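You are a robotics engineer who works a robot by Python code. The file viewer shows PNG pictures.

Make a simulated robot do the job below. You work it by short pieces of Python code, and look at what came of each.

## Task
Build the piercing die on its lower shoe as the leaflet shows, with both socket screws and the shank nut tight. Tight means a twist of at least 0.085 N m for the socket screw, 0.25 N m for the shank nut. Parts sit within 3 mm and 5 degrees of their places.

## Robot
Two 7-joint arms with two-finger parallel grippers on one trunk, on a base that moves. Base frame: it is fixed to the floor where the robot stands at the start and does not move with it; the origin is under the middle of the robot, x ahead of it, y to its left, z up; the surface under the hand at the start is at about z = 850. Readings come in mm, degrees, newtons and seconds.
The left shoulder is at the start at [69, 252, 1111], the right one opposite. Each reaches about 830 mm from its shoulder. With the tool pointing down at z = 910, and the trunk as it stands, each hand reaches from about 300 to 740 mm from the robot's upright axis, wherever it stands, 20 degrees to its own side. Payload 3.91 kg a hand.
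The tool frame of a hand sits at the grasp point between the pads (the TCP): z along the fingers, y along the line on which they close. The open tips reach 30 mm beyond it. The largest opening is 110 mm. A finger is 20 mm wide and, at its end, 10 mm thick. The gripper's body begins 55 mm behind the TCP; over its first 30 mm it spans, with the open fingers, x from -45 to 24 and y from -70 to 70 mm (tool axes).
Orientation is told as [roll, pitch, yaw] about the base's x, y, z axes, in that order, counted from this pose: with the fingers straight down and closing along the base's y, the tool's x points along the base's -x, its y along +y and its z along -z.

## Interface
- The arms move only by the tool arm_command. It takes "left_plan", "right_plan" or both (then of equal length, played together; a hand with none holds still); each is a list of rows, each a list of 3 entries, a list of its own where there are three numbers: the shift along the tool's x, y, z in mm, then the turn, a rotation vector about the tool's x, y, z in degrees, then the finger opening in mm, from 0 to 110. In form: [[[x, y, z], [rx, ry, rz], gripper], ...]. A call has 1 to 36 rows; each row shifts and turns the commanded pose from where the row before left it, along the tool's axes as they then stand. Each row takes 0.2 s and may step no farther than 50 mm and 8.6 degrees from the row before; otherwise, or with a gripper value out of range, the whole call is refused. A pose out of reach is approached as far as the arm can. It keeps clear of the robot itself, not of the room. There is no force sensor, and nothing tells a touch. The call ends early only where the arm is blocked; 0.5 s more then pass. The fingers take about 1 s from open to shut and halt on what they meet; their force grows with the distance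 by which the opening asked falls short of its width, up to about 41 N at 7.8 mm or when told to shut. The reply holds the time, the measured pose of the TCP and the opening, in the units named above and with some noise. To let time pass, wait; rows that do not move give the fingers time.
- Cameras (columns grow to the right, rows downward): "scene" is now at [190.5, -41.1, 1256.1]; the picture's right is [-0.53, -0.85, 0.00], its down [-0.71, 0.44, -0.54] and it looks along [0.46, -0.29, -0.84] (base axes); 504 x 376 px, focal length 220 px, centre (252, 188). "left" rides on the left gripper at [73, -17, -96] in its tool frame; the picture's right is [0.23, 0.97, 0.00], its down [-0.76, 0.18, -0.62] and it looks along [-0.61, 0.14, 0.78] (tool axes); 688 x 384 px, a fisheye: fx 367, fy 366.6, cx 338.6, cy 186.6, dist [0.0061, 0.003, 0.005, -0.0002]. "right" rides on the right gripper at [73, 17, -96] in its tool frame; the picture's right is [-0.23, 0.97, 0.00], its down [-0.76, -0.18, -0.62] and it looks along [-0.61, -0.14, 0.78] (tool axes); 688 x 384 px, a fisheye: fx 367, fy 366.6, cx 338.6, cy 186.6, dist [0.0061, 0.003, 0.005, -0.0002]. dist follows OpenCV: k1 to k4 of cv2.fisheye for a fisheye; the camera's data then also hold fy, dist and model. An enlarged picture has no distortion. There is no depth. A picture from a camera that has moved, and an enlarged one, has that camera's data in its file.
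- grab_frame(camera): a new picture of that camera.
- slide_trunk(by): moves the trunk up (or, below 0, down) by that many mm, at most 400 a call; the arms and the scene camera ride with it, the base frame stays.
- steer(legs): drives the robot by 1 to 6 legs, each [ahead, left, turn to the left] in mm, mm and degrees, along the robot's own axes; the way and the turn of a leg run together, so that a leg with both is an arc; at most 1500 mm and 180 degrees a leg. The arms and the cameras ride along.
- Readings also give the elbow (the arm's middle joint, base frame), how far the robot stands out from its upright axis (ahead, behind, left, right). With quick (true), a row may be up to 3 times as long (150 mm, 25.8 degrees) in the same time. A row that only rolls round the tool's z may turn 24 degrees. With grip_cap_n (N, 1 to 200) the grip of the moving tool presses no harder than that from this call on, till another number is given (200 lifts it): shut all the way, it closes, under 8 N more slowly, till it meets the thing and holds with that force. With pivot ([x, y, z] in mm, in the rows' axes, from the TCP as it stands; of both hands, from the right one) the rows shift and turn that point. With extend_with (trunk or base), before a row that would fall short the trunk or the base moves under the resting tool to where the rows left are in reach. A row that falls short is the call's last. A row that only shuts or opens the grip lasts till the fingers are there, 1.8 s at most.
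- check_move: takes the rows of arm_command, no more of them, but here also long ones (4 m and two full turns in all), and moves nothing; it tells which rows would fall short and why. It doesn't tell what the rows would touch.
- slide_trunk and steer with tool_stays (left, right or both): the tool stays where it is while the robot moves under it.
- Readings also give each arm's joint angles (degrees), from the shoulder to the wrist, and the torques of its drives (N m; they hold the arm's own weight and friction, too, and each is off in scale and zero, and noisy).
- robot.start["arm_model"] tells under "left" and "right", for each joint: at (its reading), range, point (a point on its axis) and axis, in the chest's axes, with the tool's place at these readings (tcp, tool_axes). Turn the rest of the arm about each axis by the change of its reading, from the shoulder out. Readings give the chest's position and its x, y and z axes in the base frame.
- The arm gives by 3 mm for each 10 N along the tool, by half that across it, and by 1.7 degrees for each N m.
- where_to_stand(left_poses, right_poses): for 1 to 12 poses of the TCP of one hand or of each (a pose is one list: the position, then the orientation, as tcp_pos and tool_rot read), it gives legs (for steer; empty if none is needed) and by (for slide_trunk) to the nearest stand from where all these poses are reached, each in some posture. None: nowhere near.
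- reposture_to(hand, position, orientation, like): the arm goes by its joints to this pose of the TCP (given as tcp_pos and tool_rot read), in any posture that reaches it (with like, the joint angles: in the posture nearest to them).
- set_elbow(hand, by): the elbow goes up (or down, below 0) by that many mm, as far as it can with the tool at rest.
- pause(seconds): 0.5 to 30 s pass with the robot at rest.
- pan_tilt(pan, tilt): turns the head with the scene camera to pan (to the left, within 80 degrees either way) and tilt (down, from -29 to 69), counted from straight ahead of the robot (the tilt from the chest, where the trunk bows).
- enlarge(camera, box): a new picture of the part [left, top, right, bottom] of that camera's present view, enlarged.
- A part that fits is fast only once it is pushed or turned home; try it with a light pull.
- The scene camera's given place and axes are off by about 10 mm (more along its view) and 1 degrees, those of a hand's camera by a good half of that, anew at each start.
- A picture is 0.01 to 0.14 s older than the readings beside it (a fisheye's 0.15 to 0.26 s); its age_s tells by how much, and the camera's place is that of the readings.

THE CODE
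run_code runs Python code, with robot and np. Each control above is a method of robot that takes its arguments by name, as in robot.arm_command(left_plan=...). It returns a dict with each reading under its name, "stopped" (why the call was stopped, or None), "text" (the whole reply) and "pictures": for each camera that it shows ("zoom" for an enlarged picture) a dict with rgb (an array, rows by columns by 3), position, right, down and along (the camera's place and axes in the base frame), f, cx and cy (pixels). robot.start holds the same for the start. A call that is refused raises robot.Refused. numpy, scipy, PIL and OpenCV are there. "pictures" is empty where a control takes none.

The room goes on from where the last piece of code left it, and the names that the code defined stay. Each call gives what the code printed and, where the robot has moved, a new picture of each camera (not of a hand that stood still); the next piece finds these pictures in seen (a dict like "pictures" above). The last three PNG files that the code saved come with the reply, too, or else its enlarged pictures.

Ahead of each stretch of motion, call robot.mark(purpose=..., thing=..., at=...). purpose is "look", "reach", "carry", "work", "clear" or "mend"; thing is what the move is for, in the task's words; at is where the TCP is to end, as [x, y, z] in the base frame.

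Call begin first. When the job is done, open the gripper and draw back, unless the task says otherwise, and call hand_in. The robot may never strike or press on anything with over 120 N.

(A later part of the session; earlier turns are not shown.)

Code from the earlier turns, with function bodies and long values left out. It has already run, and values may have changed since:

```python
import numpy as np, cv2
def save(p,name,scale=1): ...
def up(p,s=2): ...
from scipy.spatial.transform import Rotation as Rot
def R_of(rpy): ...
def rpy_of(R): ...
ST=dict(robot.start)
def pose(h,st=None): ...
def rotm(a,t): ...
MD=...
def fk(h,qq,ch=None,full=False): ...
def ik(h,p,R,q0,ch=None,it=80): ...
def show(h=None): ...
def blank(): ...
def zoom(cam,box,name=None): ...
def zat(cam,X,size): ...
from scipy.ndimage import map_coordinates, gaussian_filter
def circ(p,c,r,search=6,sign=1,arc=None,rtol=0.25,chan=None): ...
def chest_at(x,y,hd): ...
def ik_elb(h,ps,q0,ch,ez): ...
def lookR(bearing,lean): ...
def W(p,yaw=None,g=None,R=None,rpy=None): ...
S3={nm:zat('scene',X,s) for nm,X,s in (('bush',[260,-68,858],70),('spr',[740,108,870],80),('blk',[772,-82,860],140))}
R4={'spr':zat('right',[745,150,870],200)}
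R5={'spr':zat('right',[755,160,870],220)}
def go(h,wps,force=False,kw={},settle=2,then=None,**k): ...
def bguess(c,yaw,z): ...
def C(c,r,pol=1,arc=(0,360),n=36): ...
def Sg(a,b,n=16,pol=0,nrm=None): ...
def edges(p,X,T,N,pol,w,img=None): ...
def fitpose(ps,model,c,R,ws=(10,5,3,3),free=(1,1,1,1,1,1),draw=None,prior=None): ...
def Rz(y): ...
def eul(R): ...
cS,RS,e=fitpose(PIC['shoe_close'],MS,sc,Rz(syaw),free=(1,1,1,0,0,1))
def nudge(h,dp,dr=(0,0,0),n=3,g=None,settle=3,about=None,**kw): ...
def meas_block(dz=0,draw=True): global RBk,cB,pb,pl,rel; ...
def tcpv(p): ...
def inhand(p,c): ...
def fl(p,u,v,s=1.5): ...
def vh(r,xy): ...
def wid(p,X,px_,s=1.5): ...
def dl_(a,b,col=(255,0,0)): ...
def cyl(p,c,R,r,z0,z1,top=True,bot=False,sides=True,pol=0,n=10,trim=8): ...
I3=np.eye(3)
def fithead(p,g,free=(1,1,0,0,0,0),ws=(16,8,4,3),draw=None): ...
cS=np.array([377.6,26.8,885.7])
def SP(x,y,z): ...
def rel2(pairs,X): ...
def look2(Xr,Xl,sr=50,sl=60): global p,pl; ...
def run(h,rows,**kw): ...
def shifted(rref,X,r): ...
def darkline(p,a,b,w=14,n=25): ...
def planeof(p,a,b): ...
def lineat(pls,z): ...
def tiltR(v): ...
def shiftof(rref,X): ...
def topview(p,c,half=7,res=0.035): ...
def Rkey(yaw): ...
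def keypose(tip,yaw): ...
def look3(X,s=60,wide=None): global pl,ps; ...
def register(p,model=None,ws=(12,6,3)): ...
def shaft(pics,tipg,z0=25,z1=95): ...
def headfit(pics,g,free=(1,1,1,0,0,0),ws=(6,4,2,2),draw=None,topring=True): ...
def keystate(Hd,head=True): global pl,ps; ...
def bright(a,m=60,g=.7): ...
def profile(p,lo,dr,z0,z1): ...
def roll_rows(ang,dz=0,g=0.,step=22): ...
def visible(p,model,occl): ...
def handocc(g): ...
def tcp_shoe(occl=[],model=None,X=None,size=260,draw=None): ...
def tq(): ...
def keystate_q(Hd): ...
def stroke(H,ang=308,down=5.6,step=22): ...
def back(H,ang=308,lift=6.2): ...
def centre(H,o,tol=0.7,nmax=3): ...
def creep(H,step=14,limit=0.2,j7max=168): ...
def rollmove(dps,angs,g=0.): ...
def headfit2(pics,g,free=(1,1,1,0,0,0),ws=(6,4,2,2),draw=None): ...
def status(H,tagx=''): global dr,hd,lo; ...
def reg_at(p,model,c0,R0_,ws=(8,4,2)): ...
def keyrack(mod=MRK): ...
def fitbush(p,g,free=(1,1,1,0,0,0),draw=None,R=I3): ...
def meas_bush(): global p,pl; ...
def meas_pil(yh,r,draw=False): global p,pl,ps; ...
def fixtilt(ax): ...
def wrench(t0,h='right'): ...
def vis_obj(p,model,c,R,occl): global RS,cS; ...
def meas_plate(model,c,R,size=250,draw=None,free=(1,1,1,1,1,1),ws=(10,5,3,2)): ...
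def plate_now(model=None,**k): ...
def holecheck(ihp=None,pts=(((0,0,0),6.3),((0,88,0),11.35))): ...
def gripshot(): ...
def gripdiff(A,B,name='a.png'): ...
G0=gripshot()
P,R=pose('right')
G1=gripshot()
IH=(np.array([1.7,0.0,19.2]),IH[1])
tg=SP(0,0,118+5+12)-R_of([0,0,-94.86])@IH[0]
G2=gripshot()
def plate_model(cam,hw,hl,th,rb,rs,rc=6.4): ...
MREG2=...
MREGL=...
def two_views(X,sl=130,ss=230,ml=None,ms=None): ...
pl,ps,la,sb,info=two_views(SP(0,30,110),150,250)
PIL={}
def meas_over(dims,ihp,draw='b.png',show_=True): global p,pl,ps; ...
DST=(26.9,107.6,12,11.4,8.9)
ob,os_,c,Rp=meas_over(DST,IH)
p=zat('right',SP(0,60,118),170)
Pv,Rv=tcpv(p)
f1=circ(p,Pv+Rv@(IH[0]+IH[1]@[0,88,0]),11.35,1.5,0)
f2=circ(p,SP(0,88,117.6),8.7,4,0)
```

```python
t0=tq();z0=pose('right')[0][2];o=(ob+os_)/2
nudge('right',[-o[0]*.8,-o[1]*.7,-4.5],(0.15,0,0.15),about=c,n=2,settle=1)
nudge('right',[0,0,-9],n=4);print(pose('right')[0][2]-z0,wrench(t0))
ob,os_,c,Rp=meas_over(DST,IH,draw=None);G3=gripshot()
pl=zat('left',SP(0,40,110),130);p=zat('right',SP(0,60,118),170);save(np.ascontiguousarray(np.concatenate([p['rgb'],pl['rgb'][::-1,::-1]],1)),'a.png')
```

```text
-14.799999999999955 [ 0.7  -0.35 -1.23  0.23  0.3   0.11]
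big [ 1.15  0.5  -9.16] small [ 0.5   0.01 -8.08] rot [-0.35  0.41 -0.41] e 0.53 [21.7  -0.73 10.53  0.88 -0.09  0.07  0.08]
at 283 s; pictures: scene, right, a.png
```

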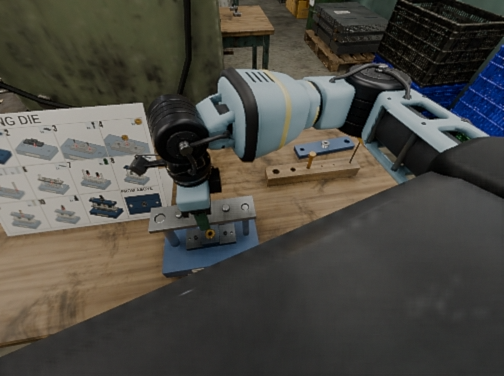

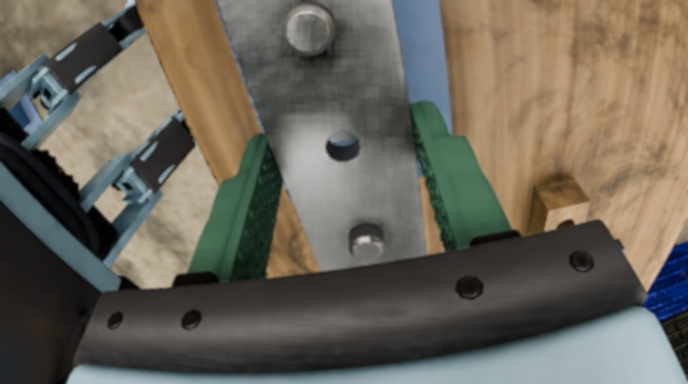

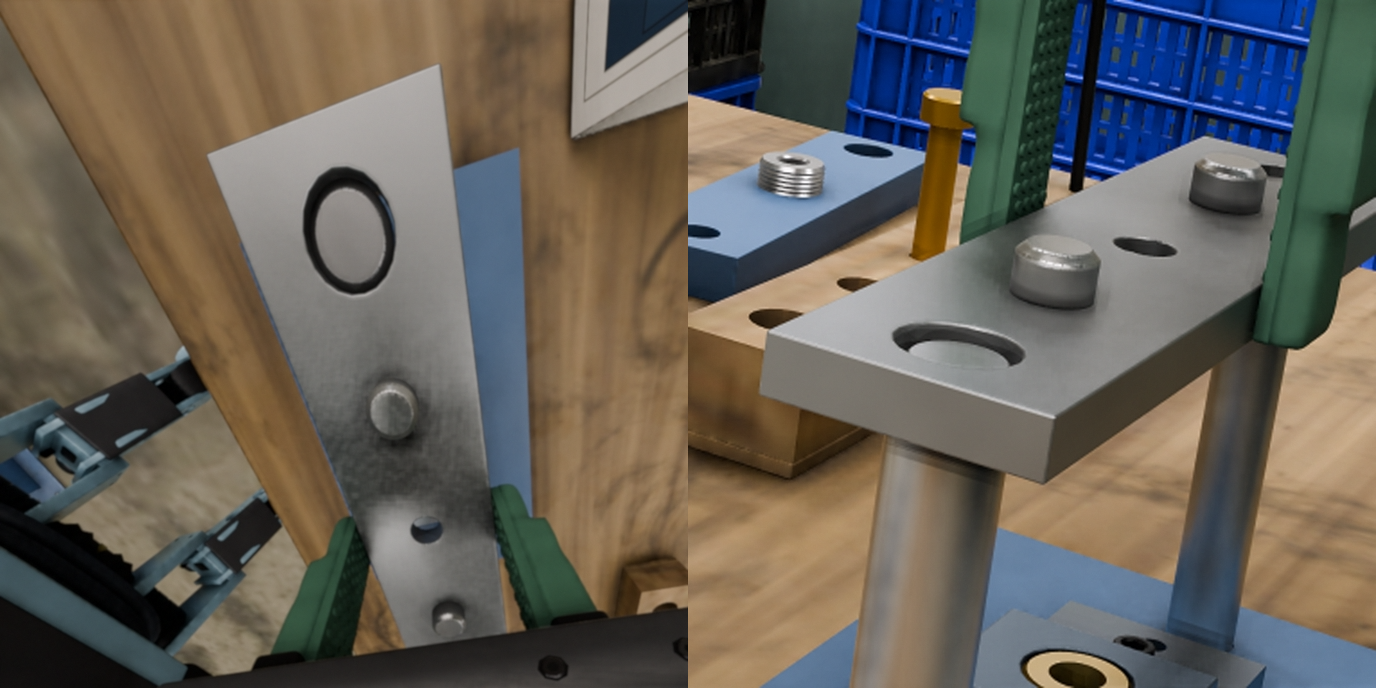

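```python
import inspect
show('right')
print(tq(), t0)
print(wrench(t0))
print(ST.keys())
blank()
```

```text
right [377.8, 25.8, 1024.7] [0.0, 0.1, -94.8] g 54.0 q [97.2, 22.0, -86.0, 112.0, -95.2, 93.6, 15.0] tq [21.7, -0.73, 10.53, 0.88, -0.09, 0.07, 0.08]
t 282.7 base [0.3, 0.6, 10.4] chest [6.7, 1.6, 1238.7] [ 0.95  0.17 -0.24] stopped None
[21.7  -0.73 10.53  0.88 -0.09  0.07  0.08] [20.54 -0.45 10.31  0.74  0.05 -0.11 -0.03]
[ 0.7  -0.35 -1.23  0.23  0.3   0.11]
dict_keys(['stopped', 'text', 'time', 'left_tcp_pos', 'left_tool_rot', 'left_grip_width', 'left_joint angles', 'left_joint torques', 'left_elbow', 'right_tcp_pos', 'right_tool_rot', 'right_grip_width', 'right_joint angles', 'right_joint torques', 'right_elbow', "right joints allow a turn about the tool's z of", 'trunk travel left (down, up)', 'robot x, y, heading', 'stands out', 'chest position', 'chest axes', 'head pan, tilt'])
at 283 s; pictures: z.png
```

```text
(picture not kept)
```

```python
blank()
```

```text
at 283 s; pictures: z.png
```

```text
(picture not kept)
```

```python
robot.mark(purpose="carry",thing="stripper plate",at=[378,26.5,941])
ok=nudge('right',[0.2,0.4,-40],n=5,settle=0)
print(ok,pose('right')[0],np.round(wrench(t0),1))
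if ok and wrench(t0)[2]<8:
    ok=nudge('right',[0,0,-39],n=5,settle=2)
    print(ok,pose('right')[0],np.round(wrench(t0),1))
show('right')
pl=zat('left',SP(0,0,50),260);save(pl['rgb'],'a.png') if 0 else None
```

```text
True [378.   25.3 985.3] [ 1.5  1.2 -0.9 -0.2  0.5  0. ]
True [377.2  26.3 946.6] [ 1.9  1.8 -0.6 -0.2  1.   0. ]
right [377.2, 26.3, 946.6] [-0.1, 0.2, -95.0] g 54.0 q [90.7, 21.8, -92.3, 109.4, -103.9, 87.2, 13.5] tq [21.21, -0.2, 10.32, 1.42, -0.56, 0.09, 0.01]
t 285.5 base [0.3, 0.6, 10.4] chest [6.3, 1.6, 1238.8] [ 0.95  0.17 -0.24] stopped None
at 286 s; pictures: scene, right, 840_zoom.png
```

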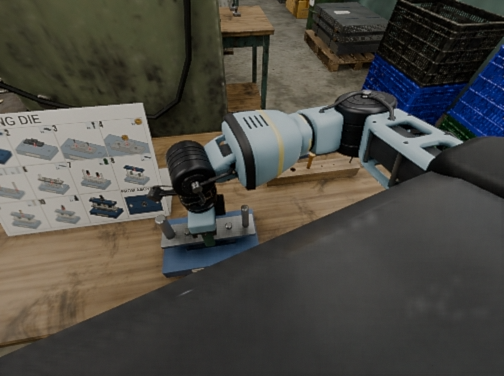

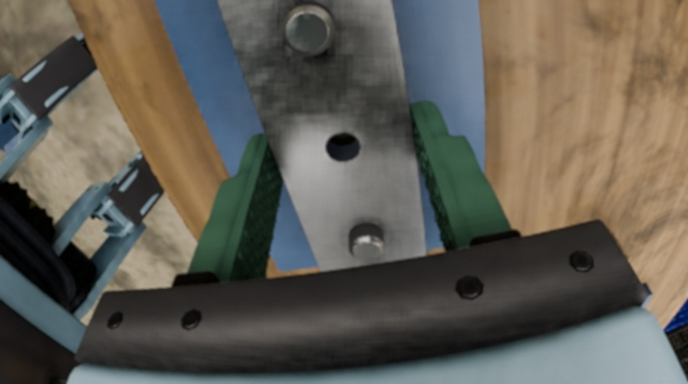

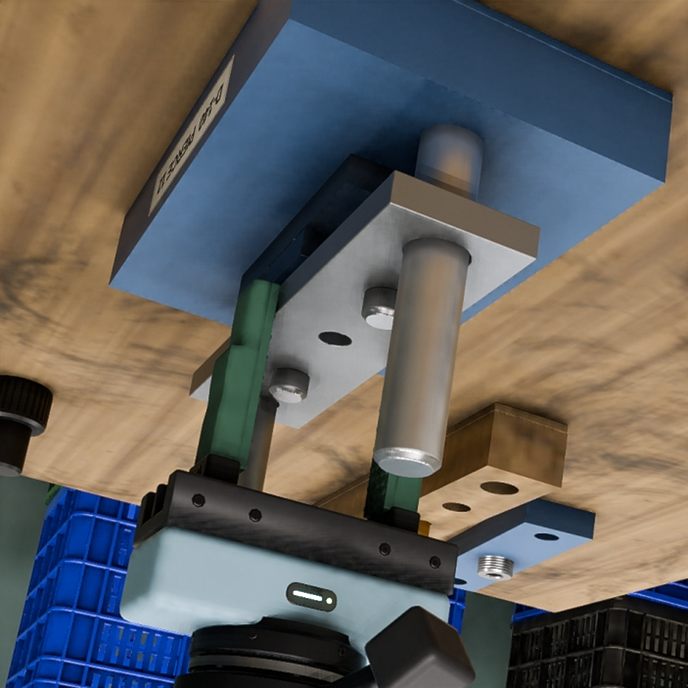

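```python
t1=tq().copy()
for dz in (-4,-2.5,-2.5,-2):
    ok=nudge('right',[0,0,dz],n=1,settle=1)
    w=wrench(t1);print(ok,pose('right')[0],np.round(w,1))
    if w[2]>11 or not ok: break
pl=zat('left',SP(0,0,30),200)
```

```text
True [377.6  25.7 944. ] [ 0.1  0.  -1.   0.   0.1 -0. ]
True [378.1  28.2 941.2] [ 0.9 -1.5  0.4 -0.1 -0.1 -0. ]
True [378.1  28.2 941.2] [ 2.5 -2.4  6.9 -0.3  0.4  0.1]
True [378.1  28.2 941.2] [ 1.  -5.5 11.7  0.2  0.   0.1]
at 288 s; pictures: scene, right, 847_zoom.png
```

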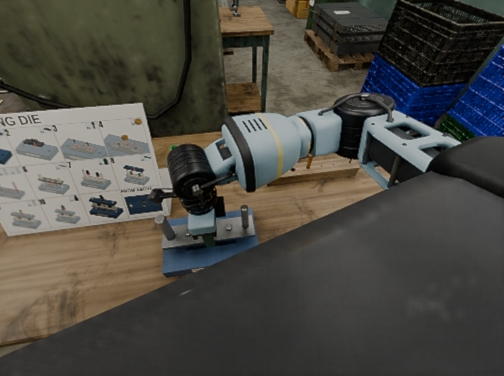

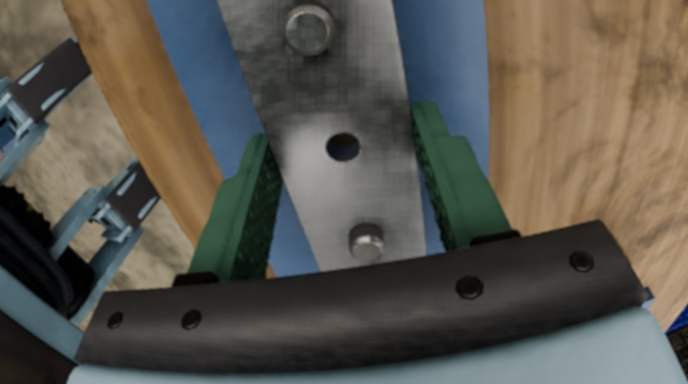

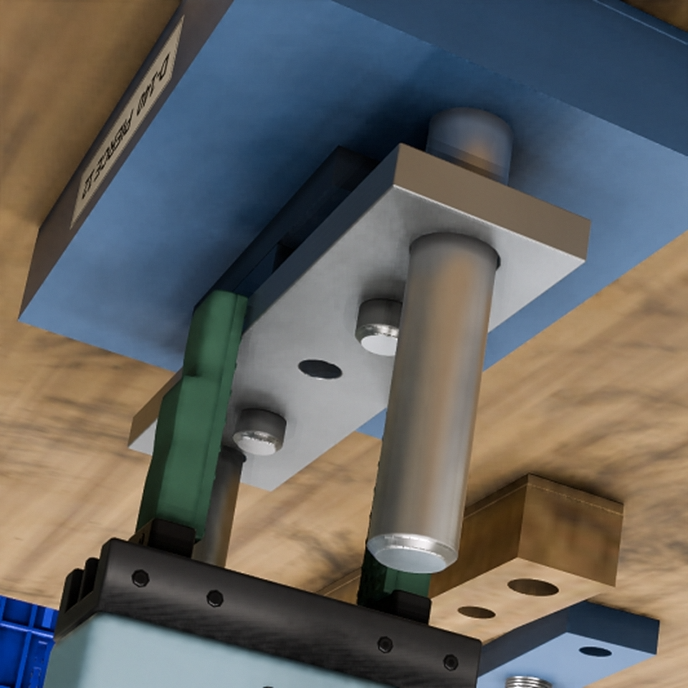

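```python
from PIL import Image
for nm,p_ in (('a.png',R5['spr']),('b.png',R5['sprB']),('c.png',S3['spr'])):
    Image.fromarray(np.asarray(p_['rgb']).astype(np.uint8)).save(nm); print(nm,p_['position'],p_['along'],p_['f'],p_['rgb'].shape)
print(R5.keys(),R4.keys(),S3.keys())
```

```text
a.png [ 672.2  -70.8 1106. ] [ 0.62 -0.1  -0.78] 603.2 (688, 688, 3)
b.png [ 672.2  -70.8 1106. ] [ 0.62 -0.1  -0.78] 1582.7 (688, 688, 3)
c.png [ 135.9   31.4 1405.4] [ 0.66  0.24 -0.71] 1310.0 (376, 504, 3)
dict_keys(['spr', 'sprB']) dict_keys(['spr']) dict_keys(['bush', 'spr', 'blk'])
at 288 s; pictures: a.png, b.png, c.png
```

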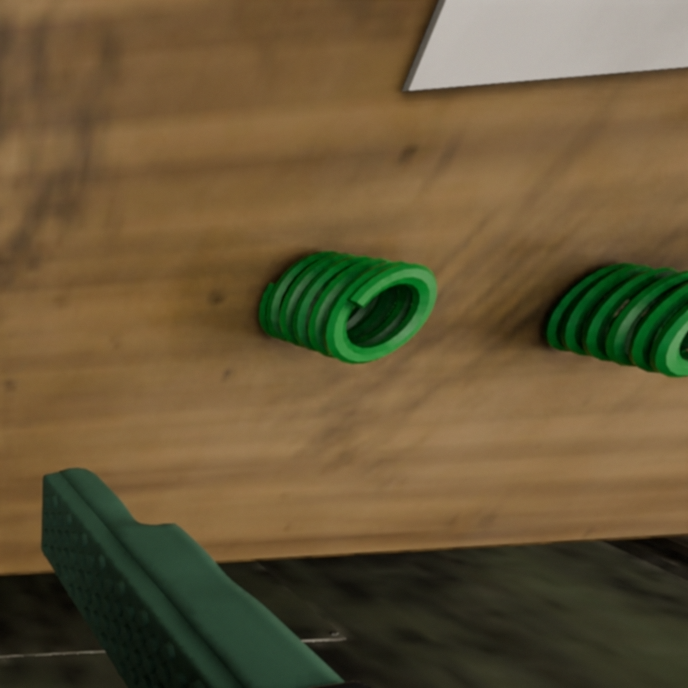

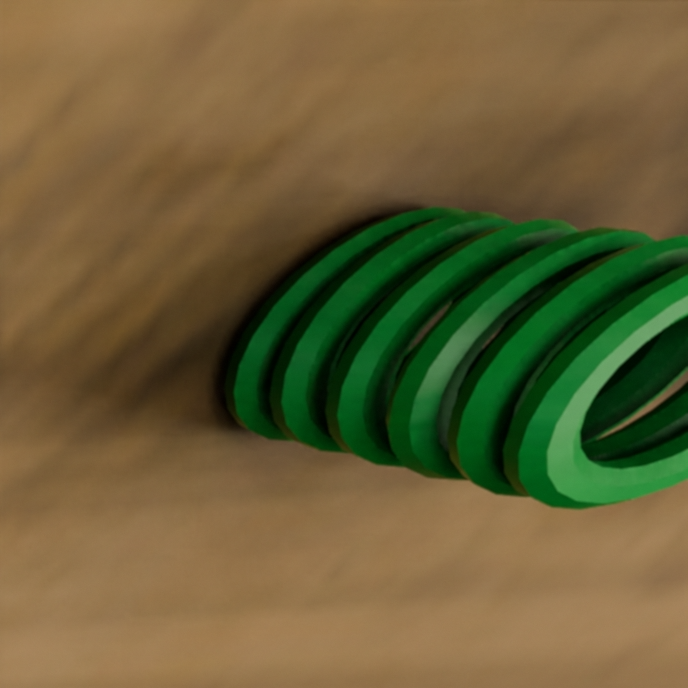

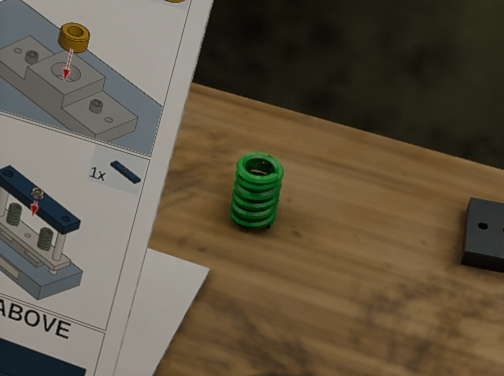

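```python
print(MD['right']['rng'])
p_,R_,P_,A_=fk('right',ST['right_joint angles'],full=True);print(np.round(P_,0),np.round(p_))
print(ST['stands out'],ST['trunk travel left (down, up)'],ST['chest axes'],ST['left_elbow'],ST['left_tcp_pos'])
print({k:robot.start[k] for k in ('chest position','chest axes','stands out')})
blank()
```

```text
[[ -66.  170.]
 [ -23.  147.]
 [-147.  147.]
 [   2.  144.]
 [-164.  164.]
 [-115.  115.]
 [-172.  172.]]
[[  57. -174. 1233.]
 [  69. -243. 1233.]
 [ 165. -263. 1211.]
 [ 392. -280. 1155.]
 [ 407. -179. 1142.]
 [ 376.   27. 1131.]
 [ 376.   27. 1076.]] [376.  27. 941.]
[441.0, 280.0, 647.0, 404.0] [-486.0, 29.0] [[0.9553, 0.175, -0.2385], [-0.1801, 0.9837, 0.0005], [0.2346, 0.0425, 0.9712]] [-8.0, 587.0, 1218.3] [307.7, 381.9, 1100.4]
{'chest position': [50.4, 0.1, 1119.6], 'chest axes': [[0.8749, 0.0, -0.4843], [0.0, 1.0, 0.0], [0.4843, 0.0, 0.8749]], 'stands out': [461.0, 300.0, 469.0, 537.0]}
at 288 s; pictures: z.png
```

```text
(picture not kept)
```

```python
import itertools,time
def chest_gen(x,y,hd,s):
    """s=1: trunk as now; s=0: as at the start"""
    cp1,cR1=chest_at(0,0,0);cp0=np.array(robot.start['chest position'],float);cR0=np.array(robot.start['chest axes'],float).T
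    rv=Rot.from_matrix(cR0.T@cR1).as_rotvec();cp=cp0+(cp1-cp0)*s;cR=cR0@Rot.from_rotvec(rv*s).as_matrix();Q=rotm([0,0,1],np.radians(hd))
    return Q@cp+[x,y,0],Q@cR
LO=np.array([496,141,850.]);LU=np.array([36,425,0.]);LV=np.array([154,-14,263.])
def dleaf(X):
    X=np.atleast_2d(X)-LO;a=np.clip(X@LU/(LU@LU),0,1);b=np.clip(X@LV/(LV@LV),0,1);return np.linalg.norm(X-a[:,None]*LU-b[:,None]*LV,axis=1)
HB=np.array([[x,y,z] for x in(-45,-10,24) for y in(-70,-35,0,35,70) for z in(-55,-85,-115)],float)
HC=np.array([[73+a,17+b,-96+c] for a in(-24,24) for b in(-24,24) for c in(-30,8)],float)
def armpts(q,ch):
    p,R,P,A=fk('right',q,ch,True);s=np.linspace(0,1,12)[:,None]
    X=np.r_[P[2]+(P[3]-P[2])*s,P[3]+(P[4]-P[3])*s[::3],P[4]+(P[5]-P[4])*s,P[5]+(P[6]-P[5])*s[::5],p+HB@R.T,p+HC@R.T]
    r=np.r_[[65]*12,[62]*4,np.linspace(58,50,12),[48]*3,[0]*len(HB),[0]*len(HC)];return X,r
def graspR(b,lean,flip): return lookR(b,lean)@(rotm([0,0,1],np.pi) if flip else np.eye(3))
def elb_sols(p,R,ch,q0,ezs=(1000,1050,1100,1150,1200,1250)):
    out=[];ps=list(p)+list(rpy_of(R))
    for ez in ezs:
        q,e,el=ik_elb('right',ps,q0,ch,ez)
        if e<1.0: out.append((q,el))
    return out
SPA=np.array([740,108,880.]);SPB=np.array([773,222,880.])
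print(np.round(graspR(0,30,0),2),np.round(graspR(0,30,1),2))
# plain geometric reach first
for s in(1,0.5,0):
  for hd in(30,39,45,55,65):
    for y in(0,100):
        ch=chest_gen(0,y,hd,s);P=fk('right',ST['right_joint angles'],ch,True)[2];sh=P[1]
        o=[]
        for X,b,l in((SPA,50,20),(SPA,60,30),(SPB,70,30),(SPB,70,45)):
            w=X-190*graspR(b,l,0)[:,2];o.append(round(np.linalg.norm(w-sh)))
        w=SP(0,0,66)-190*graspR(-5,30,0)[:,2];w2=SP(0,0,66)-190*graspR(85,30,0)[:,2]
        print(s,hd,y,np.round(sh),o,round(np.linalg.norm(w-sh)),round(np.linalg.norm(w2-sh)))
blank()
```

```text
[[-0.87  0.    0.5 ]
 [ 0.    1.    0.  ]
 [-0.5   0.   -0.87]] [[ 0.87  0.    0.5 ]
 [ 0.   -1.    0.  ]
 [ 0.5   0.   -0.87]]
1 30 0 [ 147. -207. 1233.] [636, 622, 709, 690] 301 287
1 30 100 [ 147. -107. 1233.] [601, 592, 667, 652] 229 254
1 39 0 [ 177. -181. 1233.] [599, 586, 672, 653] 268 252
1 39 100 [ 177.  -81. 1233.] [567, 559, 631, 618] 196 225
1 45 0 [ 195. -162. 1233.] [576, 564, 648, 630] 245 230
1 45 100 [ 195.  -62. 1233.] [546, 539, 609, 596] 175 210
1 55 0 [ 220. -125. 1233.] [541, 530, 610, 594] 208 198
1 55 100 [ 220.  -25. 1233.] [516, 511, 575, 565] 146 194
1 65 0 [ 239.  -85. 1233.] [512, 504, 579, 565] 173 176
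1 65 100 [ 239.   15. 1233.] [493, 492, 549, 541] 127 194
0.5 30 0 [ 166. -195. 1172.] [600, 585, 674, 651] 264 246
0.5 30 100 [ 166.  -95. 1172.] [565, 555, 631, 613] 184 213
0.5 39 0 [ 194. -167. 1172.] [563, 549, 636, 614] 227 208
0.5 39 100 [ 194.  -67. 1172.] [531, 522, 595, 579] 146 183
0.5 45 0 [ 211. -146. 1172.] [540, 527, 612, 591] 202 185
0.5 45 100 [ 211.  -46. 1172.] [511, 503, 573, 558] 122 169
0.5 55 0 [ 233. -107. 1172.] [506, 495, 575, 557] 160 152
0.5 55 100 [ 233.   -7. 1172.] [483, 478, 542, 529] 86 159
0.5 65 0 [ 248.  -65. 1172.] [480, 471, 546, 529] 119 133
0.5 65 100 [ 248.   35. 1172.] [465, 462, 518, 508] 65 169
0 30 0 [ 185. -184. 1110.] [570, 553, 643, 618] 240 218
0 30 100 [ 185.  -84. 1110.] [535, 524, 600, 579] 155 185
0 39 0 [ 211. -153. 1110.] [533, 517, 605, 581] 201 180
0 39 100 [ 211.  -53. 1110.] [502, 492, 565, 545] 114 159
0 45 0 [ 226. -130. 1110.] [511, 496, 581, 558] 175 156
0 45 100 [ 226.  -30. 1110.] [483, 474, 543, 525] 87 148
0 55 0 [ 245.  -89. 1110.] [479, 466, 546, 525] 130 126
0 55 100 [ 245.   11. 1110.] [458, 452, 514, 498] 45 147
0 65 0 [ 257.  -45. 1110.] [456, 446, 519, 500] 84 115
0 65 100 [ 257.   55. 1110.] [444, 441, 494, 481] 33 167
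at 288 s; pictures: z.png
```

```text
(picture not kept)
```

```python
rng=MD['right']['rng']
def marg(q): return np.min(np.minimum(q-rng[:,0],rng[:,1]-q))
qnow=np.array(ST['right_joint angles'],float)
def solve_all(p,R,ch,seeds):
    out=[]
    for q0 in seeds:
        q,ok=ik('right',p,R,q0,ch,it=60)
        if ok: out.append(q)
    return out
seeds=[np.array(a,float) for a in ([90,20,-90,60,-95,70,0],[70,30,-40,40,-120,60,-90],[70,30,-40,40,-120,60,90],[100,30,-120,40,-60,60,90],[100,30,-120,40,-60,60,-90],[80,0,0,40,0,-50,0],[80,0,0,40,0,-50,150],[80,10,-60,40,60,-50,-100],[80,10,-60,40,60,-50,100])]
t_=time.time();res=[]
for s,hd in((1,42),(1,48),(0.6,39),(0.6,45)):
    ch=chest_gen(0,0,hd,s)
    for b in(45,60,75,90):
        for l in(25,35,45,55):
            for fl_ in(0,1):
                R=graspR(b,l,fl_);best=None
                for q in solve_all(SPB,R,ch,seeds):
                    X,r=armpts(q,ch);cl=(dleaf(X)-r).min();tb=(X[:,2]-r).min()-850.5
                    if best is None or min(cl,marg(q)*3)>best[0]: best=(min(cl,marg(q)*3),cl,tb,q)
                if best and best[1]>15 and best[2]>15: print(s,hd,b,l,fl_,'leaf %.0f table %.0f'%best[1:3],np.round(best[3]))
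print(time.time()-t_);blank()
```

```text
1 42 45 55 1 leaf 21 table 24 [  70.   32.  -66.   50. -140.   23.   30.]
1 42 60 45 0 leaf 34 table 23 [ 75.  29. -64.  36.  84. -33. -25.]
1 42 60 45 1 leaf 34 table 37 [ 79.  30. -76.  35. -86.  30. -25.]
1 42 60 55 1 leaf 52 table 24 [ 69.  31. -58.  41. -92.  24. -32.]
1 48 45 55 1 leaf 23 table 24 [  64.   43.  -62.   61. -147.   25.   40.]
1 48 60 35 0 leaf 24 table 46 [ 75.  37. -65.  43.  78. -44. -14.]
1 48 60 35 1 leaf 23 table 49 [  71.   35.  -51.   43. -112.   48.  -16.]
1 48 60 45 0 leaf 40 table 23 [ 72.  42. -69.  50.  82. -30. -12.]
1 48 60 45 1 leaf 40 table 37 [  66.   40.  -53.   50. -108.   36.  -14.]
1 48 60 55 1 leaf 56 table 24 [ 66.  44. -62.  54. -98.  20. -16.]
1 48 75 35 0 leaf 34 table 46 [ 77.  32. -57.  28.  89. -51. -46.]
1 48 75 35 1 leaf 33 table 49 [ 81.  34. -74.  28. -76.  47. -47.]
1 48 75 45 0 leaf 59 table 23 [ 71.  37. -56.  36.  99. -42. -51.]
1 48 75 45 1 leaf 59 table 37 [ 75.  39. -70.  36. -68.  38. -53.]
1 48 75 55 1 leaf 80 table 24 [ 69.  40. -61.  39. -59.  33. -66.]
0.6 39 45 55 1 leaf 23 table 24 [  79.   35.  -68.   61. -141.   30.   34.]
0.6 39 60 35 0 leaf 24 table 46 [ 88.  27. -65.  39.  75. -50. -15.]
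0.6 39 60 35 1 leaf 24 table 49 [  85.   25.  -54.   39. -113.   53.  -16.]
0.6 39 60 45 0 leaf 42 table 23 [ 85.  32. -69.  49.  78. -37. -12.]
0.6 39 60 45 1 leaf 42 table 37 [  81.   31.  -57.   49. -110.   41.  -14.]
0.6 39 60 55 1 leaf 57 table 24 [  80.   35.  -65.   54. -102.   26.  -13.]
0.6 39 75 35 0 leaf 30 table 46 [ 91.  20. -58.  20.  86. -56. -48.]
0.6 39 75 35 1 leaf 30 table 49 [ 93.  20. -73.  20. -80.  53. -48.]
0.6 39 75 45 0 leaf 61 table 23 [ 85.  27. -57.  34.  93. -47. -48.]
0.6 39 75 45 1 leaf 61 table 37 [ 88.  28. -70.  34. -76.  44. -49.]
0.6 39 75 55 1 leaf 83 table 24 [ 83.  31. -63.  38. -68.  38. -58.]
0.6 45 45 45 0 leaf 17 table 23 [  77.   42.  -61.   66. -132.   43. -153.]
0.6 45 45 45 1 leaf 17 table 37 [  77.   42.  -61.   66. -132.   43.   27.]
0.6 45 45 55 1 leaf 25 table 24 [  74.   45.  -64.   70. -145.   32.   41.]
0.6 45 60 35 0 leaf 30 table 46 [ 85.  40. -67.  53.  74. -49.  -6.]
0.6 45 60 35 1 leaf 31 table 49 [  79.   38.  -53.   53. -114.   54.   -8.]
0.6 45 60 45 0 leaf 44 table 23 [ 83.  45. -71.  60.  76. -35.  -3.]
0.6 45 60 45 1 leaf 45 table 37 [  76.   42.  -56.   60. -112.   41.   -6.]
0.6 45 60 55 1 leaf 59 table 24 [  76.   46.  -64.   64. -108.   25.   -3.]
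0.6 45 75 25 0 leaf 20 table 68 [ 90.  30. -62.  32.  80. -63. -35.]
0.6 45 75 25 1 leaf 20 table 60 [  87.   28.  -50.   32. -110.   66.  -36.]
0.6 45 75 35 0 leaf 47 table 46 [ 85.  37. -60.  43.  85. -54. -34.]
0.6 45 75 35 1 leaf 46 table 49 [  81.   34.  -48.   43. -104.   58.  -35.]
0.6 45 75 45 0 leaf 68 table 23 [ 81.  41. -61.  49.  94. -44. -39.]
0.6 45 75 45 1 leaf 68 table 37 [ 76.  38. -48.  49. -96.  49. -39.]
0.6 45 75 55 1 leaf 88 table 24 [ 79.  44. -67.  52. -67.  32. -51.]
0.6 45 90 35 0 leaf 44 table 46 [ 93.  29. -74.  21. -70.  61. 114.]
0.6 45 90 35 1 leaf 44 table 49 [ 92.  29. -71.  21. -73.  61. -66.]
0.6 45 90 45 0 leaf 74 table 23 [ 89.  34. -71.  28. -61.  55. 109.]
0.6 45 90 45 1 leaf 74 table 37 [ 87.  34. -66.  28. -66.  56. -70.]
0.6 45 90 55 1 leaf 91 table 24 [ 78.  31. -33.  28.  97. -60. 103.]
17.308727264404297
at 288 s; pictures: z.png
```

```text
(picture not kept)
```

```python
PEG={'L':SP(0,48,36),'R':SP(0,-48,36)}
def dpil(X):
    o=[]
    for k,r in(('T',10.75),('S',8.25)):
        c=PIL[k];dr=np.hypot(X[:,0]-c[0],X[:,1]-c[1])-r;dz=X[:,2]-c[2];o.append(np.where(dz<0,dr,np.where(dr<0,dz,np.hypot(dr,dz))))
    return np.min(o,0)
HBD=np.array([[x,y,z] for x in np.linspace(-45,24,8) for y in np.linspace(-70,70,15) for z in(-55,-70,-85,-115)],float)
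def tcp_for(base,R,hg=26,dz=15): return np.array(base,float)+[0,0,hg]-R[:,2]*dz
seedsB=[np.array(a,float) for a in ([90,20,-90,110,-95,90,0],[70,30,-60,100,-100,60,-90],[70,50,-60,120,-100,60,90],[60,60,-90,120,-100,80,0])]
for hd in(42,46,50):
    ch=chest_gen(0,0,hd,1)
    print('heading',hd)
    for nm,base,opts in(('A',[740,108,850.5],[(0,0,0),(85,0,1),(60,10,0),(60,15,1),(85,12,0),(85,12,1),(60,37,1)]),('B',[773,222,850.5],[(60,37,1),(68,37,1),(60,42,1),(68,42,1),(75,42,1)]),
                        ('pegL',PEG['L'],[(85,37,1),(85,42,1),(85,0,1)]),('pegR',PEG['R'],[(85,0,0),(85,0,1),(85,12,0),(-95,12,1),(-95,37,1),(175,37,1),(175,12,1)])):
        for b,l,f_ in opts:
            R=graspR(b,l,f_);p_=tcp_for(base,R);best=None
            for q in solve_all(p_,R,ch,seedsB+seeds[:3]):
                if q[5]<0: continue
                X,r=armpts(q,ch);cl=(dleaf(X)-r).min();cp_=min((dpil(X)-r).min(),dpil(p_+HBD@R.T).min())
                sc=min(cl,marg(q)*3)
                if best is None or sc>best[0]: best=(sc,cl,cp_,q,fk('right',q,ch,True)[2][3])
            print('  ',nm,b,l,f_,None if best is None else ('leaf %.0f pil %.0f'%best[1:3],np.round(best[3]).tolist(),np.round(best[4]).tolist()))
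blank()
```

```text
heading 42
   A 0 0 0 ('leaf 23 pil 104', [86.0, 26.0, -71.0, 24.0, -107.0, 80.0, -141.0], [489.0, -60.0, 1145.0])
   A 85 0 1 ('leaf 23 pil 105', [86.0, 26.0, -74.0, 24.0, -104.0, 79.0, -45.0], [490.0, -61.0, 1147.0])
   A 60 10 0 ('leaf 42 pil 72', [70.0, 31.0, -37.0, 47.0, -130.0, 82.0, 163.0], [483.0, -118.0, 1088.0])
   A 60 15 1 ('leaf 49 pil 73', [66.0, 34.0, -35.0, 54.0, -129.0, 79.0, -15.0], [480.0, -140.0, 1076.0])
   A 85 12 0 ('leaf 59 pil 104', [78.0, 36.0, -60.0, 42.0, -106.0, 75.0, 138.0], [499.0, -126.0, 1123.0])
   A 85 12 1 ('leaf 59 pil 113', [81.0, 37.0, -68.0, 42.0, -100.0, 72.0, -42.0], [502.0, -128.0, 1132.0])
   A 60 37 1 ('leaf 72 pil 92', [49.0, 41.0, -25.0, 71.0, -124.0, 58.0, -15.0], [454.0, -211.0, 1037.0])
   B 60 37 1 ('leaf 22 pil 80', [78.0, 28.0, -64.0, 35.0, -101.0, 43.0, -20.0], [485.0, -82.0, 1112.0])
   B 68 37 1 ('leaf 29 pil 85', [81.0, 25.0, -69.0, 25.0, -85.0, 45.0, -40.0], [482.0, -62.0, 1123.0])
   B 60 42 1 ('leaf 33 pil 79', [75.0, 31.0, -64.0, 41.0, -101.0, 38.0, -19.0], [486.0, -102.0, 1103.0])
   B 68 42 1 ('leaf 43 pil 78', [77.0, 29.0, -63.0, 32.0, -88.0, 41.0, -39.0], [485.0, -86.0, 1108.0])
   B 75 42 1 ('leaf 40 pil 84', [81.0, 20.0, -54.0, 11.0, -83.0, 49.0, -64.0], [473.0, -36.0, 1127.0])
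   pegL 85 37 1 None
   pegL 85 42 1 None
   pegL 85 0 1 ('leaf 129 pil 15', [79.0, 51.0, -78.0, 130.0, -107.0, 94.0, 34.0], [506.0, -208.0, 1140.0])
   pegR 85 0 0 None
   pegR 85 0 1 None
   pegR 85 12 0 None
   pegR -95 12 1 ('leaf 159 pil 29', [74.0, 60.0, -76.0, 138.0, -102.0, 103.0, -146.0], [495.0, -264.0, 1144.0])
   pegR -95 37 1 ('leaf 133 pil 24', [87.0, 46.0, -94.0, 123.0, -87.0, 113.0, -142.0], [512.0, -175.0, 1157.0])
   pegR 175 37 1 ('leaf 131 pil 21', [49.0, 70.0, -50.0, 123.0, -74.0, 86.0, -89.0], [460.0, -337.0, 1135.0])
   pegR 175 12 1 ('leaf 159 pil 14', [61.0, 71.0, -63.0, 138.0, -97.0, 86.0, -70.0], [471.0, -328.0, 1155.0])
heading 46
   A 0 0 0 ('leaf 30 pil 108', [82.0, 37.0, -69.0, 40.0, -107.0, 81.0, -133.0], [511.0, -92.0, 1137.0])
   A 85 0 1 ('leaf 30 pil 112', [83.0, 38.0, -72.0, 40.0, -104.0, 80.0, -38.0], [512.0, -92.0, 1141.0])
   A 60 10 0 ('leaf 43 pil 76', [64.0, 38.0, -34.0, 55.0, -128.0, 84.0, 166.0], [494.0, -130.0, 1080.0])
   A 60 15 1 ('leaf 49 pil 78', [60.0, 41.0, -32.0, 61.0, -127.0, 80.0, -12.0], [490.0, -151.0, 1071.0])
   A 85 12 0 ('leaf 60 pil 111', [74.0, 44.0, -59.0, 51.0, -105.0, 75.0, 142.0], [512.0, -142.0, 1120.0])
   A 85 12 1 ('leaf 60 pil 120', [77.0, 46.0, -66.0, 51.0, -99.0, 72.0, -38.0], [516.0, -144.0, 1131.0])
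   A 60 37 1 ('leaf 72 pil 100', [43.0, 47.0, -22.0, 76.0, -122.0, 57.0, -12.0], [464.0, -221.0, 1040.0])
   B 60 37 1 ('leaf 27 pil 89', [75.0, 37.0, -64.0, 46.0, -104.0, 43.0, -12.0], [503.0, -102.0, 1108.0])
   B 68 37 1 ('leaf 37 pil 86', [75.0, 35.0, -61.0, 40.0, -95.0, 46.0, -30.0], [501.0, -91.0, 1109.0])
   B 60 42 1 ('leaf 35 pil 90', [72.0, 40.0, -64.0, 50.0, -103.0, 37.0, -11.0], [503.0, -119.0, 1102.0])
   B 68 42 1 ('leaf 48 pil 85', [72.0, 38.0, -60.0, 44.0, -93.0, 40.0, -31.0], [501.0, -109.0, 1101.0])
   B 75 42 1 ('leaf 56 pil 86', [75.0, 36.0, -63.0, 36.0, -81.0, 44.0, -48.0], [501.0, -92.0, 1108.0])
   pegL 85 37 1 None
   pegL 85 42 1 None
   pegL 85 0 1 ('leaf 129 pil 15', [77.0, 56.0, -77.0, 134.0, -107.0, 93.0, 36.0], [517.0, -203.0, 1144.0])
   pegR 85 0 0 None
   pegR 85 0 1 None
   pegR 85 12 0 None
   pegR -95 12 1 ('leaf 159 pil 29', [53.0, 62.0, -55.0, 142.0, -105.0, 110.0, -147.0], [489.0, -263.0, 1108.0])
   pegR -95 37 1 ('leaf 133 pil 24', [86.0, 52.0, -93.0, 127.0, -86.0, 112.0, -139.0], [524.0, -169.0, 1160.0])
   pegR 175 37 1 ('leaf 131 pil 21', [28.0, 73.0, -29.0, 126.0, -75.0, 87.0, -88.0], [460.0, -338.0, 1130.0])
   pegR 175 12 1 ('leaf 159 pil 14', [38.0, 74.0, -39.0, 141.0, -99.0, 89.0, -69.0], [470.0, -329.0, 1141.0])
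heading 50
   A 0 0 0 ('leaf 34 pil 114', [78.0, 46.0, -66.0, 49.0, -106.0, 82.0, -129.0], [526.0, -108.0, 1134.0])
   A 85 0 1 ('leaf 34 pil 117', [79.0, 46.0, -70.0, 49.0, -104.0, 81.0, -34.0], [527.0, -108.0, 1139.0])
   A 60 10 0 ('leaf 44 pil 81', [59.0, 45.0, -31.0, 62.0, -126.0, 84.0, 169.0], [504.0, -141.0, 1076.0])
   A 60 15 1 ('leaf 49 pil 113', [62.0, 53.0, -47.0, 67.0, -113.0, 72.0, -5.0], [515.0, -173.0, 1104.0])
   A 85 12 0 ('leaf 61 pil 118', [70.0, 52.0, -57.0, 58.0, -103.0, 74.0, 145.0], [524.0, -154.0, 1122.0])
   A 85 12 1 ('leaf 61 pil 126', [73.0, 53.0, -65.0, 58.0, -98.0, 71.0, -35.0], [527.0, -155.0, 1133.0])
   A 60 37 1 ('leaf 72 pil 137', [44.0, 61.0, -38.0, 80.0, -112.0, 45.0, -2.0], [496.0, -242.0, 1094.0])
   B 60 37 1 ('leaf 30 pil 82', [66.0, 43.0, -51.0, 54.0, -112.0, 47.0, -9.0], [509.0, -113.0, 1090.0])
   B 68 37 1 ('leaf 41 pil 94', [72.0, 44.0, -61.0, 49.0, -96.0, 44.0, -24.0], [516.0, -108.0, 1108.0])
   B 60 42 1 ('leaf 37 pil 85', [64.0, 45.0, -52.0, 57.0, -111.0, 40.0, -8.0], [509.0, -128.0, 1087.0])
   B 68 42 1 ('leaf 51 pil 80', [64.0, 44.0, -48.0, 52.0, -102.0, 43.0, -27.0], [507.0, -120.0, 1085.0])
   B 75 42 1 ('leaf 61 pil 89', [69.0, 44.0, -57.0, 46.0, -86.0, 43.0, -42.0], [514.0, -110.0, 1101.0])
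   pegL 85 37 1 None
   pegL 85 42 1 None
   pegL 85 0 1 ('leaf 129 pil 15', [55.0, 56.0, -53.0, 137.0, -112.0, 104.0, 34.0], [505.0, -201.0, 1091.0])
   pegR 85 0 0 None
   pegR 85 0 1 None
   pegR 85 12 0 None
   pegR -95 12 1 None
   pegR -95 37 1 ('leaf 133 pil 24', [85.0, 57.0, -93.0, 130.0, -86.0, 110.0, -137.0], [535.0, -162.0, 1164.0])
   pegR 175 37 1 ('leaf 131 pil 21', [18.0, 83.0, -25.0, 129.0, -71.0, 76.0, -91.0], [481.0, -332.0, 1183.0])
   pegR 175 12 1 None
at 288 s; pictures: z.png
```

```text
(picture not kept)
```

```python
robot.mark(purpose="clear",thing="stripper plate",at=[378,27,1045])
run('right',[[[0,0,-2.5],[0,0,0],0.],[[0,0,0],[0,0,0],66.],[[0,0,0],[0,0,0],66.]])
show('right')
if ST['right_grip_width']>62:
    P,R=pose('right')
    go('right',[W([378,27,985],R=R,g=66),W([395,20,1045],R=R,g=56)],v=32,rnd=15,settle=1)
    show('right')
    S6=zat('scene',SP(0,0,36),260);L6=zat('left',SP(0,0,36),240)
```

```text
right [378.6, 27.3, 938.3] [0.0, 0.2, -95.0] g 65.7 q [89.8, 21.6, -93.0, 108.7, -105.0, 86.4, 13.3] tq [16.86, -0.33, 7.25, 2.2, 0.1, -0.09, -0.04]
t 288.7 base [0.3, 0.6, 10.4] chest [5.7, 1.7, 1238.1] [ 0.95  0.17 -0.24] stopped None
right [393.7, 19.4, 1045.2] [0.1, 0.1, -94.9] g 56.0 q [100.3, 23.4, -85.3, 110.6, -92.3, 94.2, 12.2] tq [17.16, -0.07, 7.38, 0.47, 0.04, -0.13, -0.05]
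t 290.5 base [0.3, 0.6, 10.4] chest [7.6, 1.7, 1237.0] [ 0.95  0.17 -0.24] stopped None
at 291 s; pictures: scene, right, 853_zoom.png, 855_zoom.png
```

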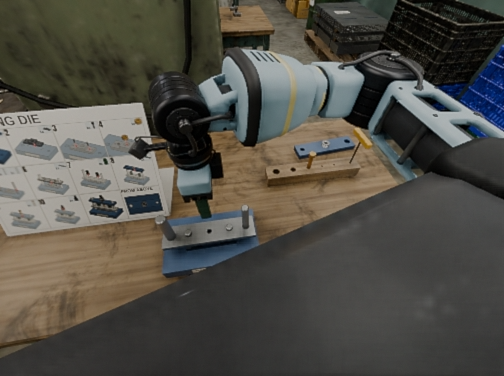

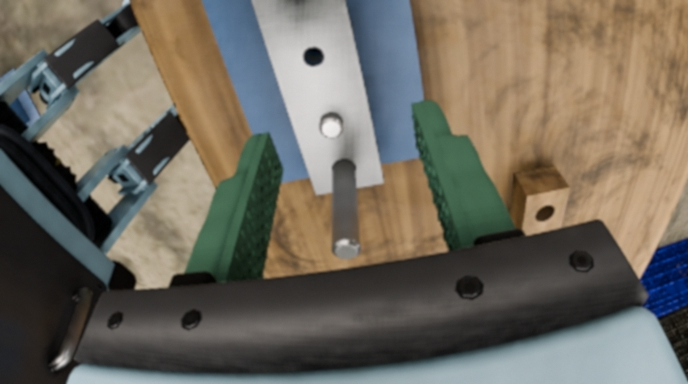

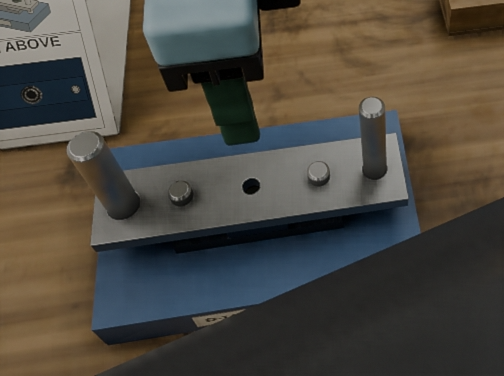

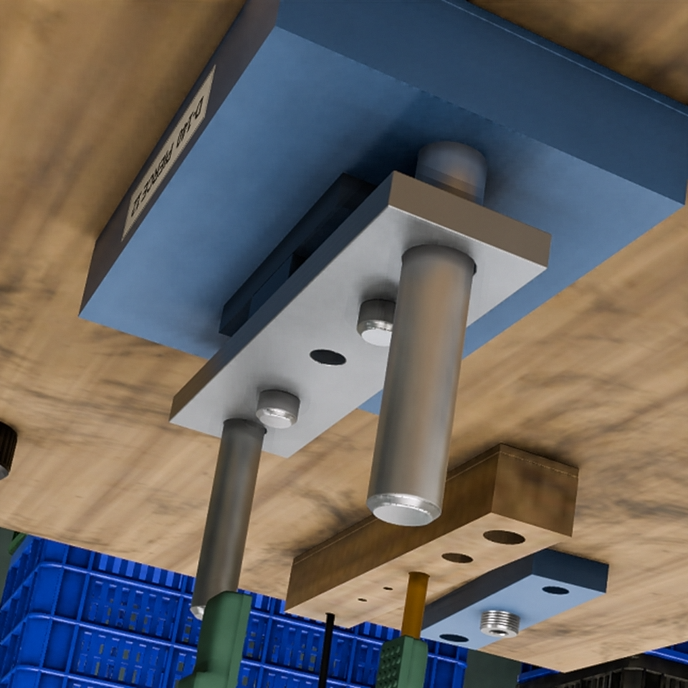

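```python
pl,ps,la,sb,info=two_views(SP(0,0,36),240,270)
print(info)
c,Rp,e=fitpose([ps,pl],[plate_model('scene',*DST),plate_model('left',*DST)],SP(0,0,36),RS,ws=(6,3,2),draw='b.png')
print('stripper',RS.T@(c-cS),eul(RS.T@Rp),e,DST)
for y in(48,-48):
    for r in(6.5,7,7.5):
      for h in(8,10):
        c0=SP(0,y,36)
        cc,_,e=fitpose([ps,pl],[cyl(q_,c0,RS,r,0.5,h-1.2,top=False,bot=True)+[C([0,0,h],r-1.2,0)] for q_ in(ps,pl)],c0,RS,ws=(5,3,2),free=(1,1,1,0,0,0))
        print(y,r,h,np.round(RS.T@(cc-cS),1),round(e,2))
zat('scene',SP(0,48,40),70);zat('left',SP(0,-48,40),50)
```

```text
(array([ 0.8 ,  0.22, -0.98]), 0.3061682145232507, array([-5.58, -3.2 ,  0.02]), 1.569616117371005)
stripper [ 2.4  -2.08 33.59] [ 0.2  -0.12  0.24] 0.4397357249787361 (26.9, 107.6, 12, 11.4, 8.9)
48 6.5 8 [ 0.1 46.5 33.5] 0.57
48 6.5 10 [ 0.1 46.4 34.1] 0.64
48 7 8 [-0.2 46.3 34.4] 0.63
48 7 10 [ 0.2 46.4 34.4] 0.71
48 7.5 8 [-0.3 45.8 34.2] 1.01
48 7.5 10 [ 0.9 46.8 34.5] 1.01
-48 6.5 8 [  0.4 -50.8  32.9] 0.56
-48 6.5 10 [  0.3 -50.9  33. ] 0.64
-48 7 8 [  0.9 -51.   33.1] 0.61
-48 7 10 [  0.9 -50.9  33.3] 0.69
-48 7.5 8 [  1.5 -51.3  33.1] 0.71
-48 7.5 10 [  1.4 -50.4  33.8] 0.87
at 291 s; pictures: b.png
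```

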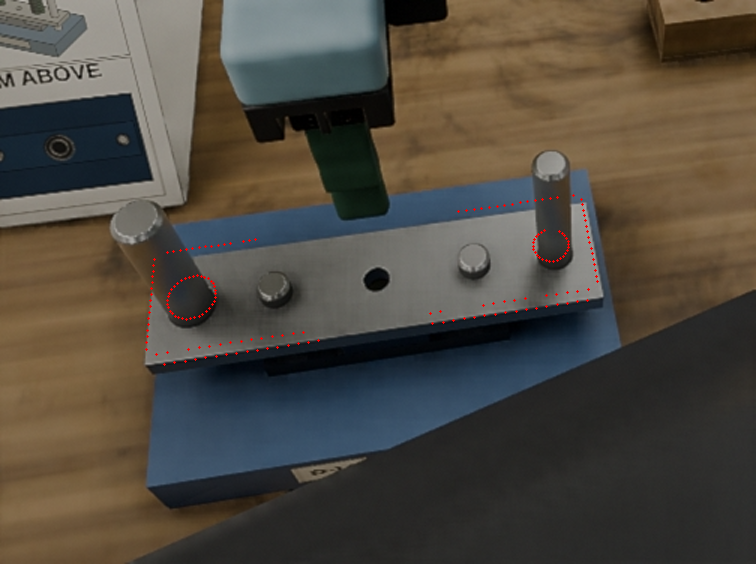

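```python
c,Rp,e=fitpose(pl,plate_model('left',*DST),SP(0,0,36),RS,ws=(6,3,2),free=(0,0,1,0,0,0),draw='b.png')
print('left: stripper z',RS.T@(c-cS),e)
c2,R2,e=fitpose(ps,plate_model('scene',*DST),SP(-3,0,36),RS,ws=(12,6,3,2),free=(1,1,1,0,0,1),draw='a.png');print(RS.T@(c2-cS),eul(RS.T@R2),e)
pp=zat('scene',SP(0,0,40),150);pp['position']=ps['position']+0
ps2=dict(ps);ps2['position']=np.array(ps['position'])-(c2-SP(0,0,36))
for y in(48,-48):
    for r in(6.5,7,7.5):
      for h in(8,10):
        c0=SP(0,y,36)
        cc,_,e=fitpose([ps2,pl],[cyl(q_,c0,RS,r,0.5,h-1.2,top=False,bot=True)+[C([0,0,h],r-1.2,0)] for q_ in(ps2,pl)],c0,RS,ws=(4,3,2),free=(1,1,1,0,0,0))
        print(y,r,h,np.round(RS.T@(cc-cS),1),round(e,2))
z_=zat('left',SP(0,-48,40),50);save(z_['rgb'],'c.png')
```

```text
left: stripper z [ 0.    0.   36.35] 1.4746938839224768
[-4.63 -3.31 37.55] [ 0.    0.   -0.04] 0.20601420249049185
48 6.5 8 [-0.2 47.7 37.6] 0.77
48 6.5 10 [-0.3 47.6 34.7] 0.69
48 7 8 [-0.8 47.8 34.9] 0.77
48 7 10 [-0.3 47.6 35.1] 0.88
48 7.5 8 [-0.6 47.9 35.1] 0.94
48 7.5 10 [ 0.4 48.4 35.4] 0.84
-48 6.5 8 [ -0.2 -48.5  34.1] 0.78
-48 6.5 10 [ -0.2 -48.3  34.4] 0.89
-48 7 8 [  0.3 -48.5  34.2] 0.58
-48 7 10 [  1.  -48.3  34.4] 0.87
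-48 7.5 8 [  0.7 -47.9  34.7] 0.66
-48 7.5 10 [  0.7 -48.2  34.8] 0.65
at 291 s; pictures: b.png, a.png, c.png
```

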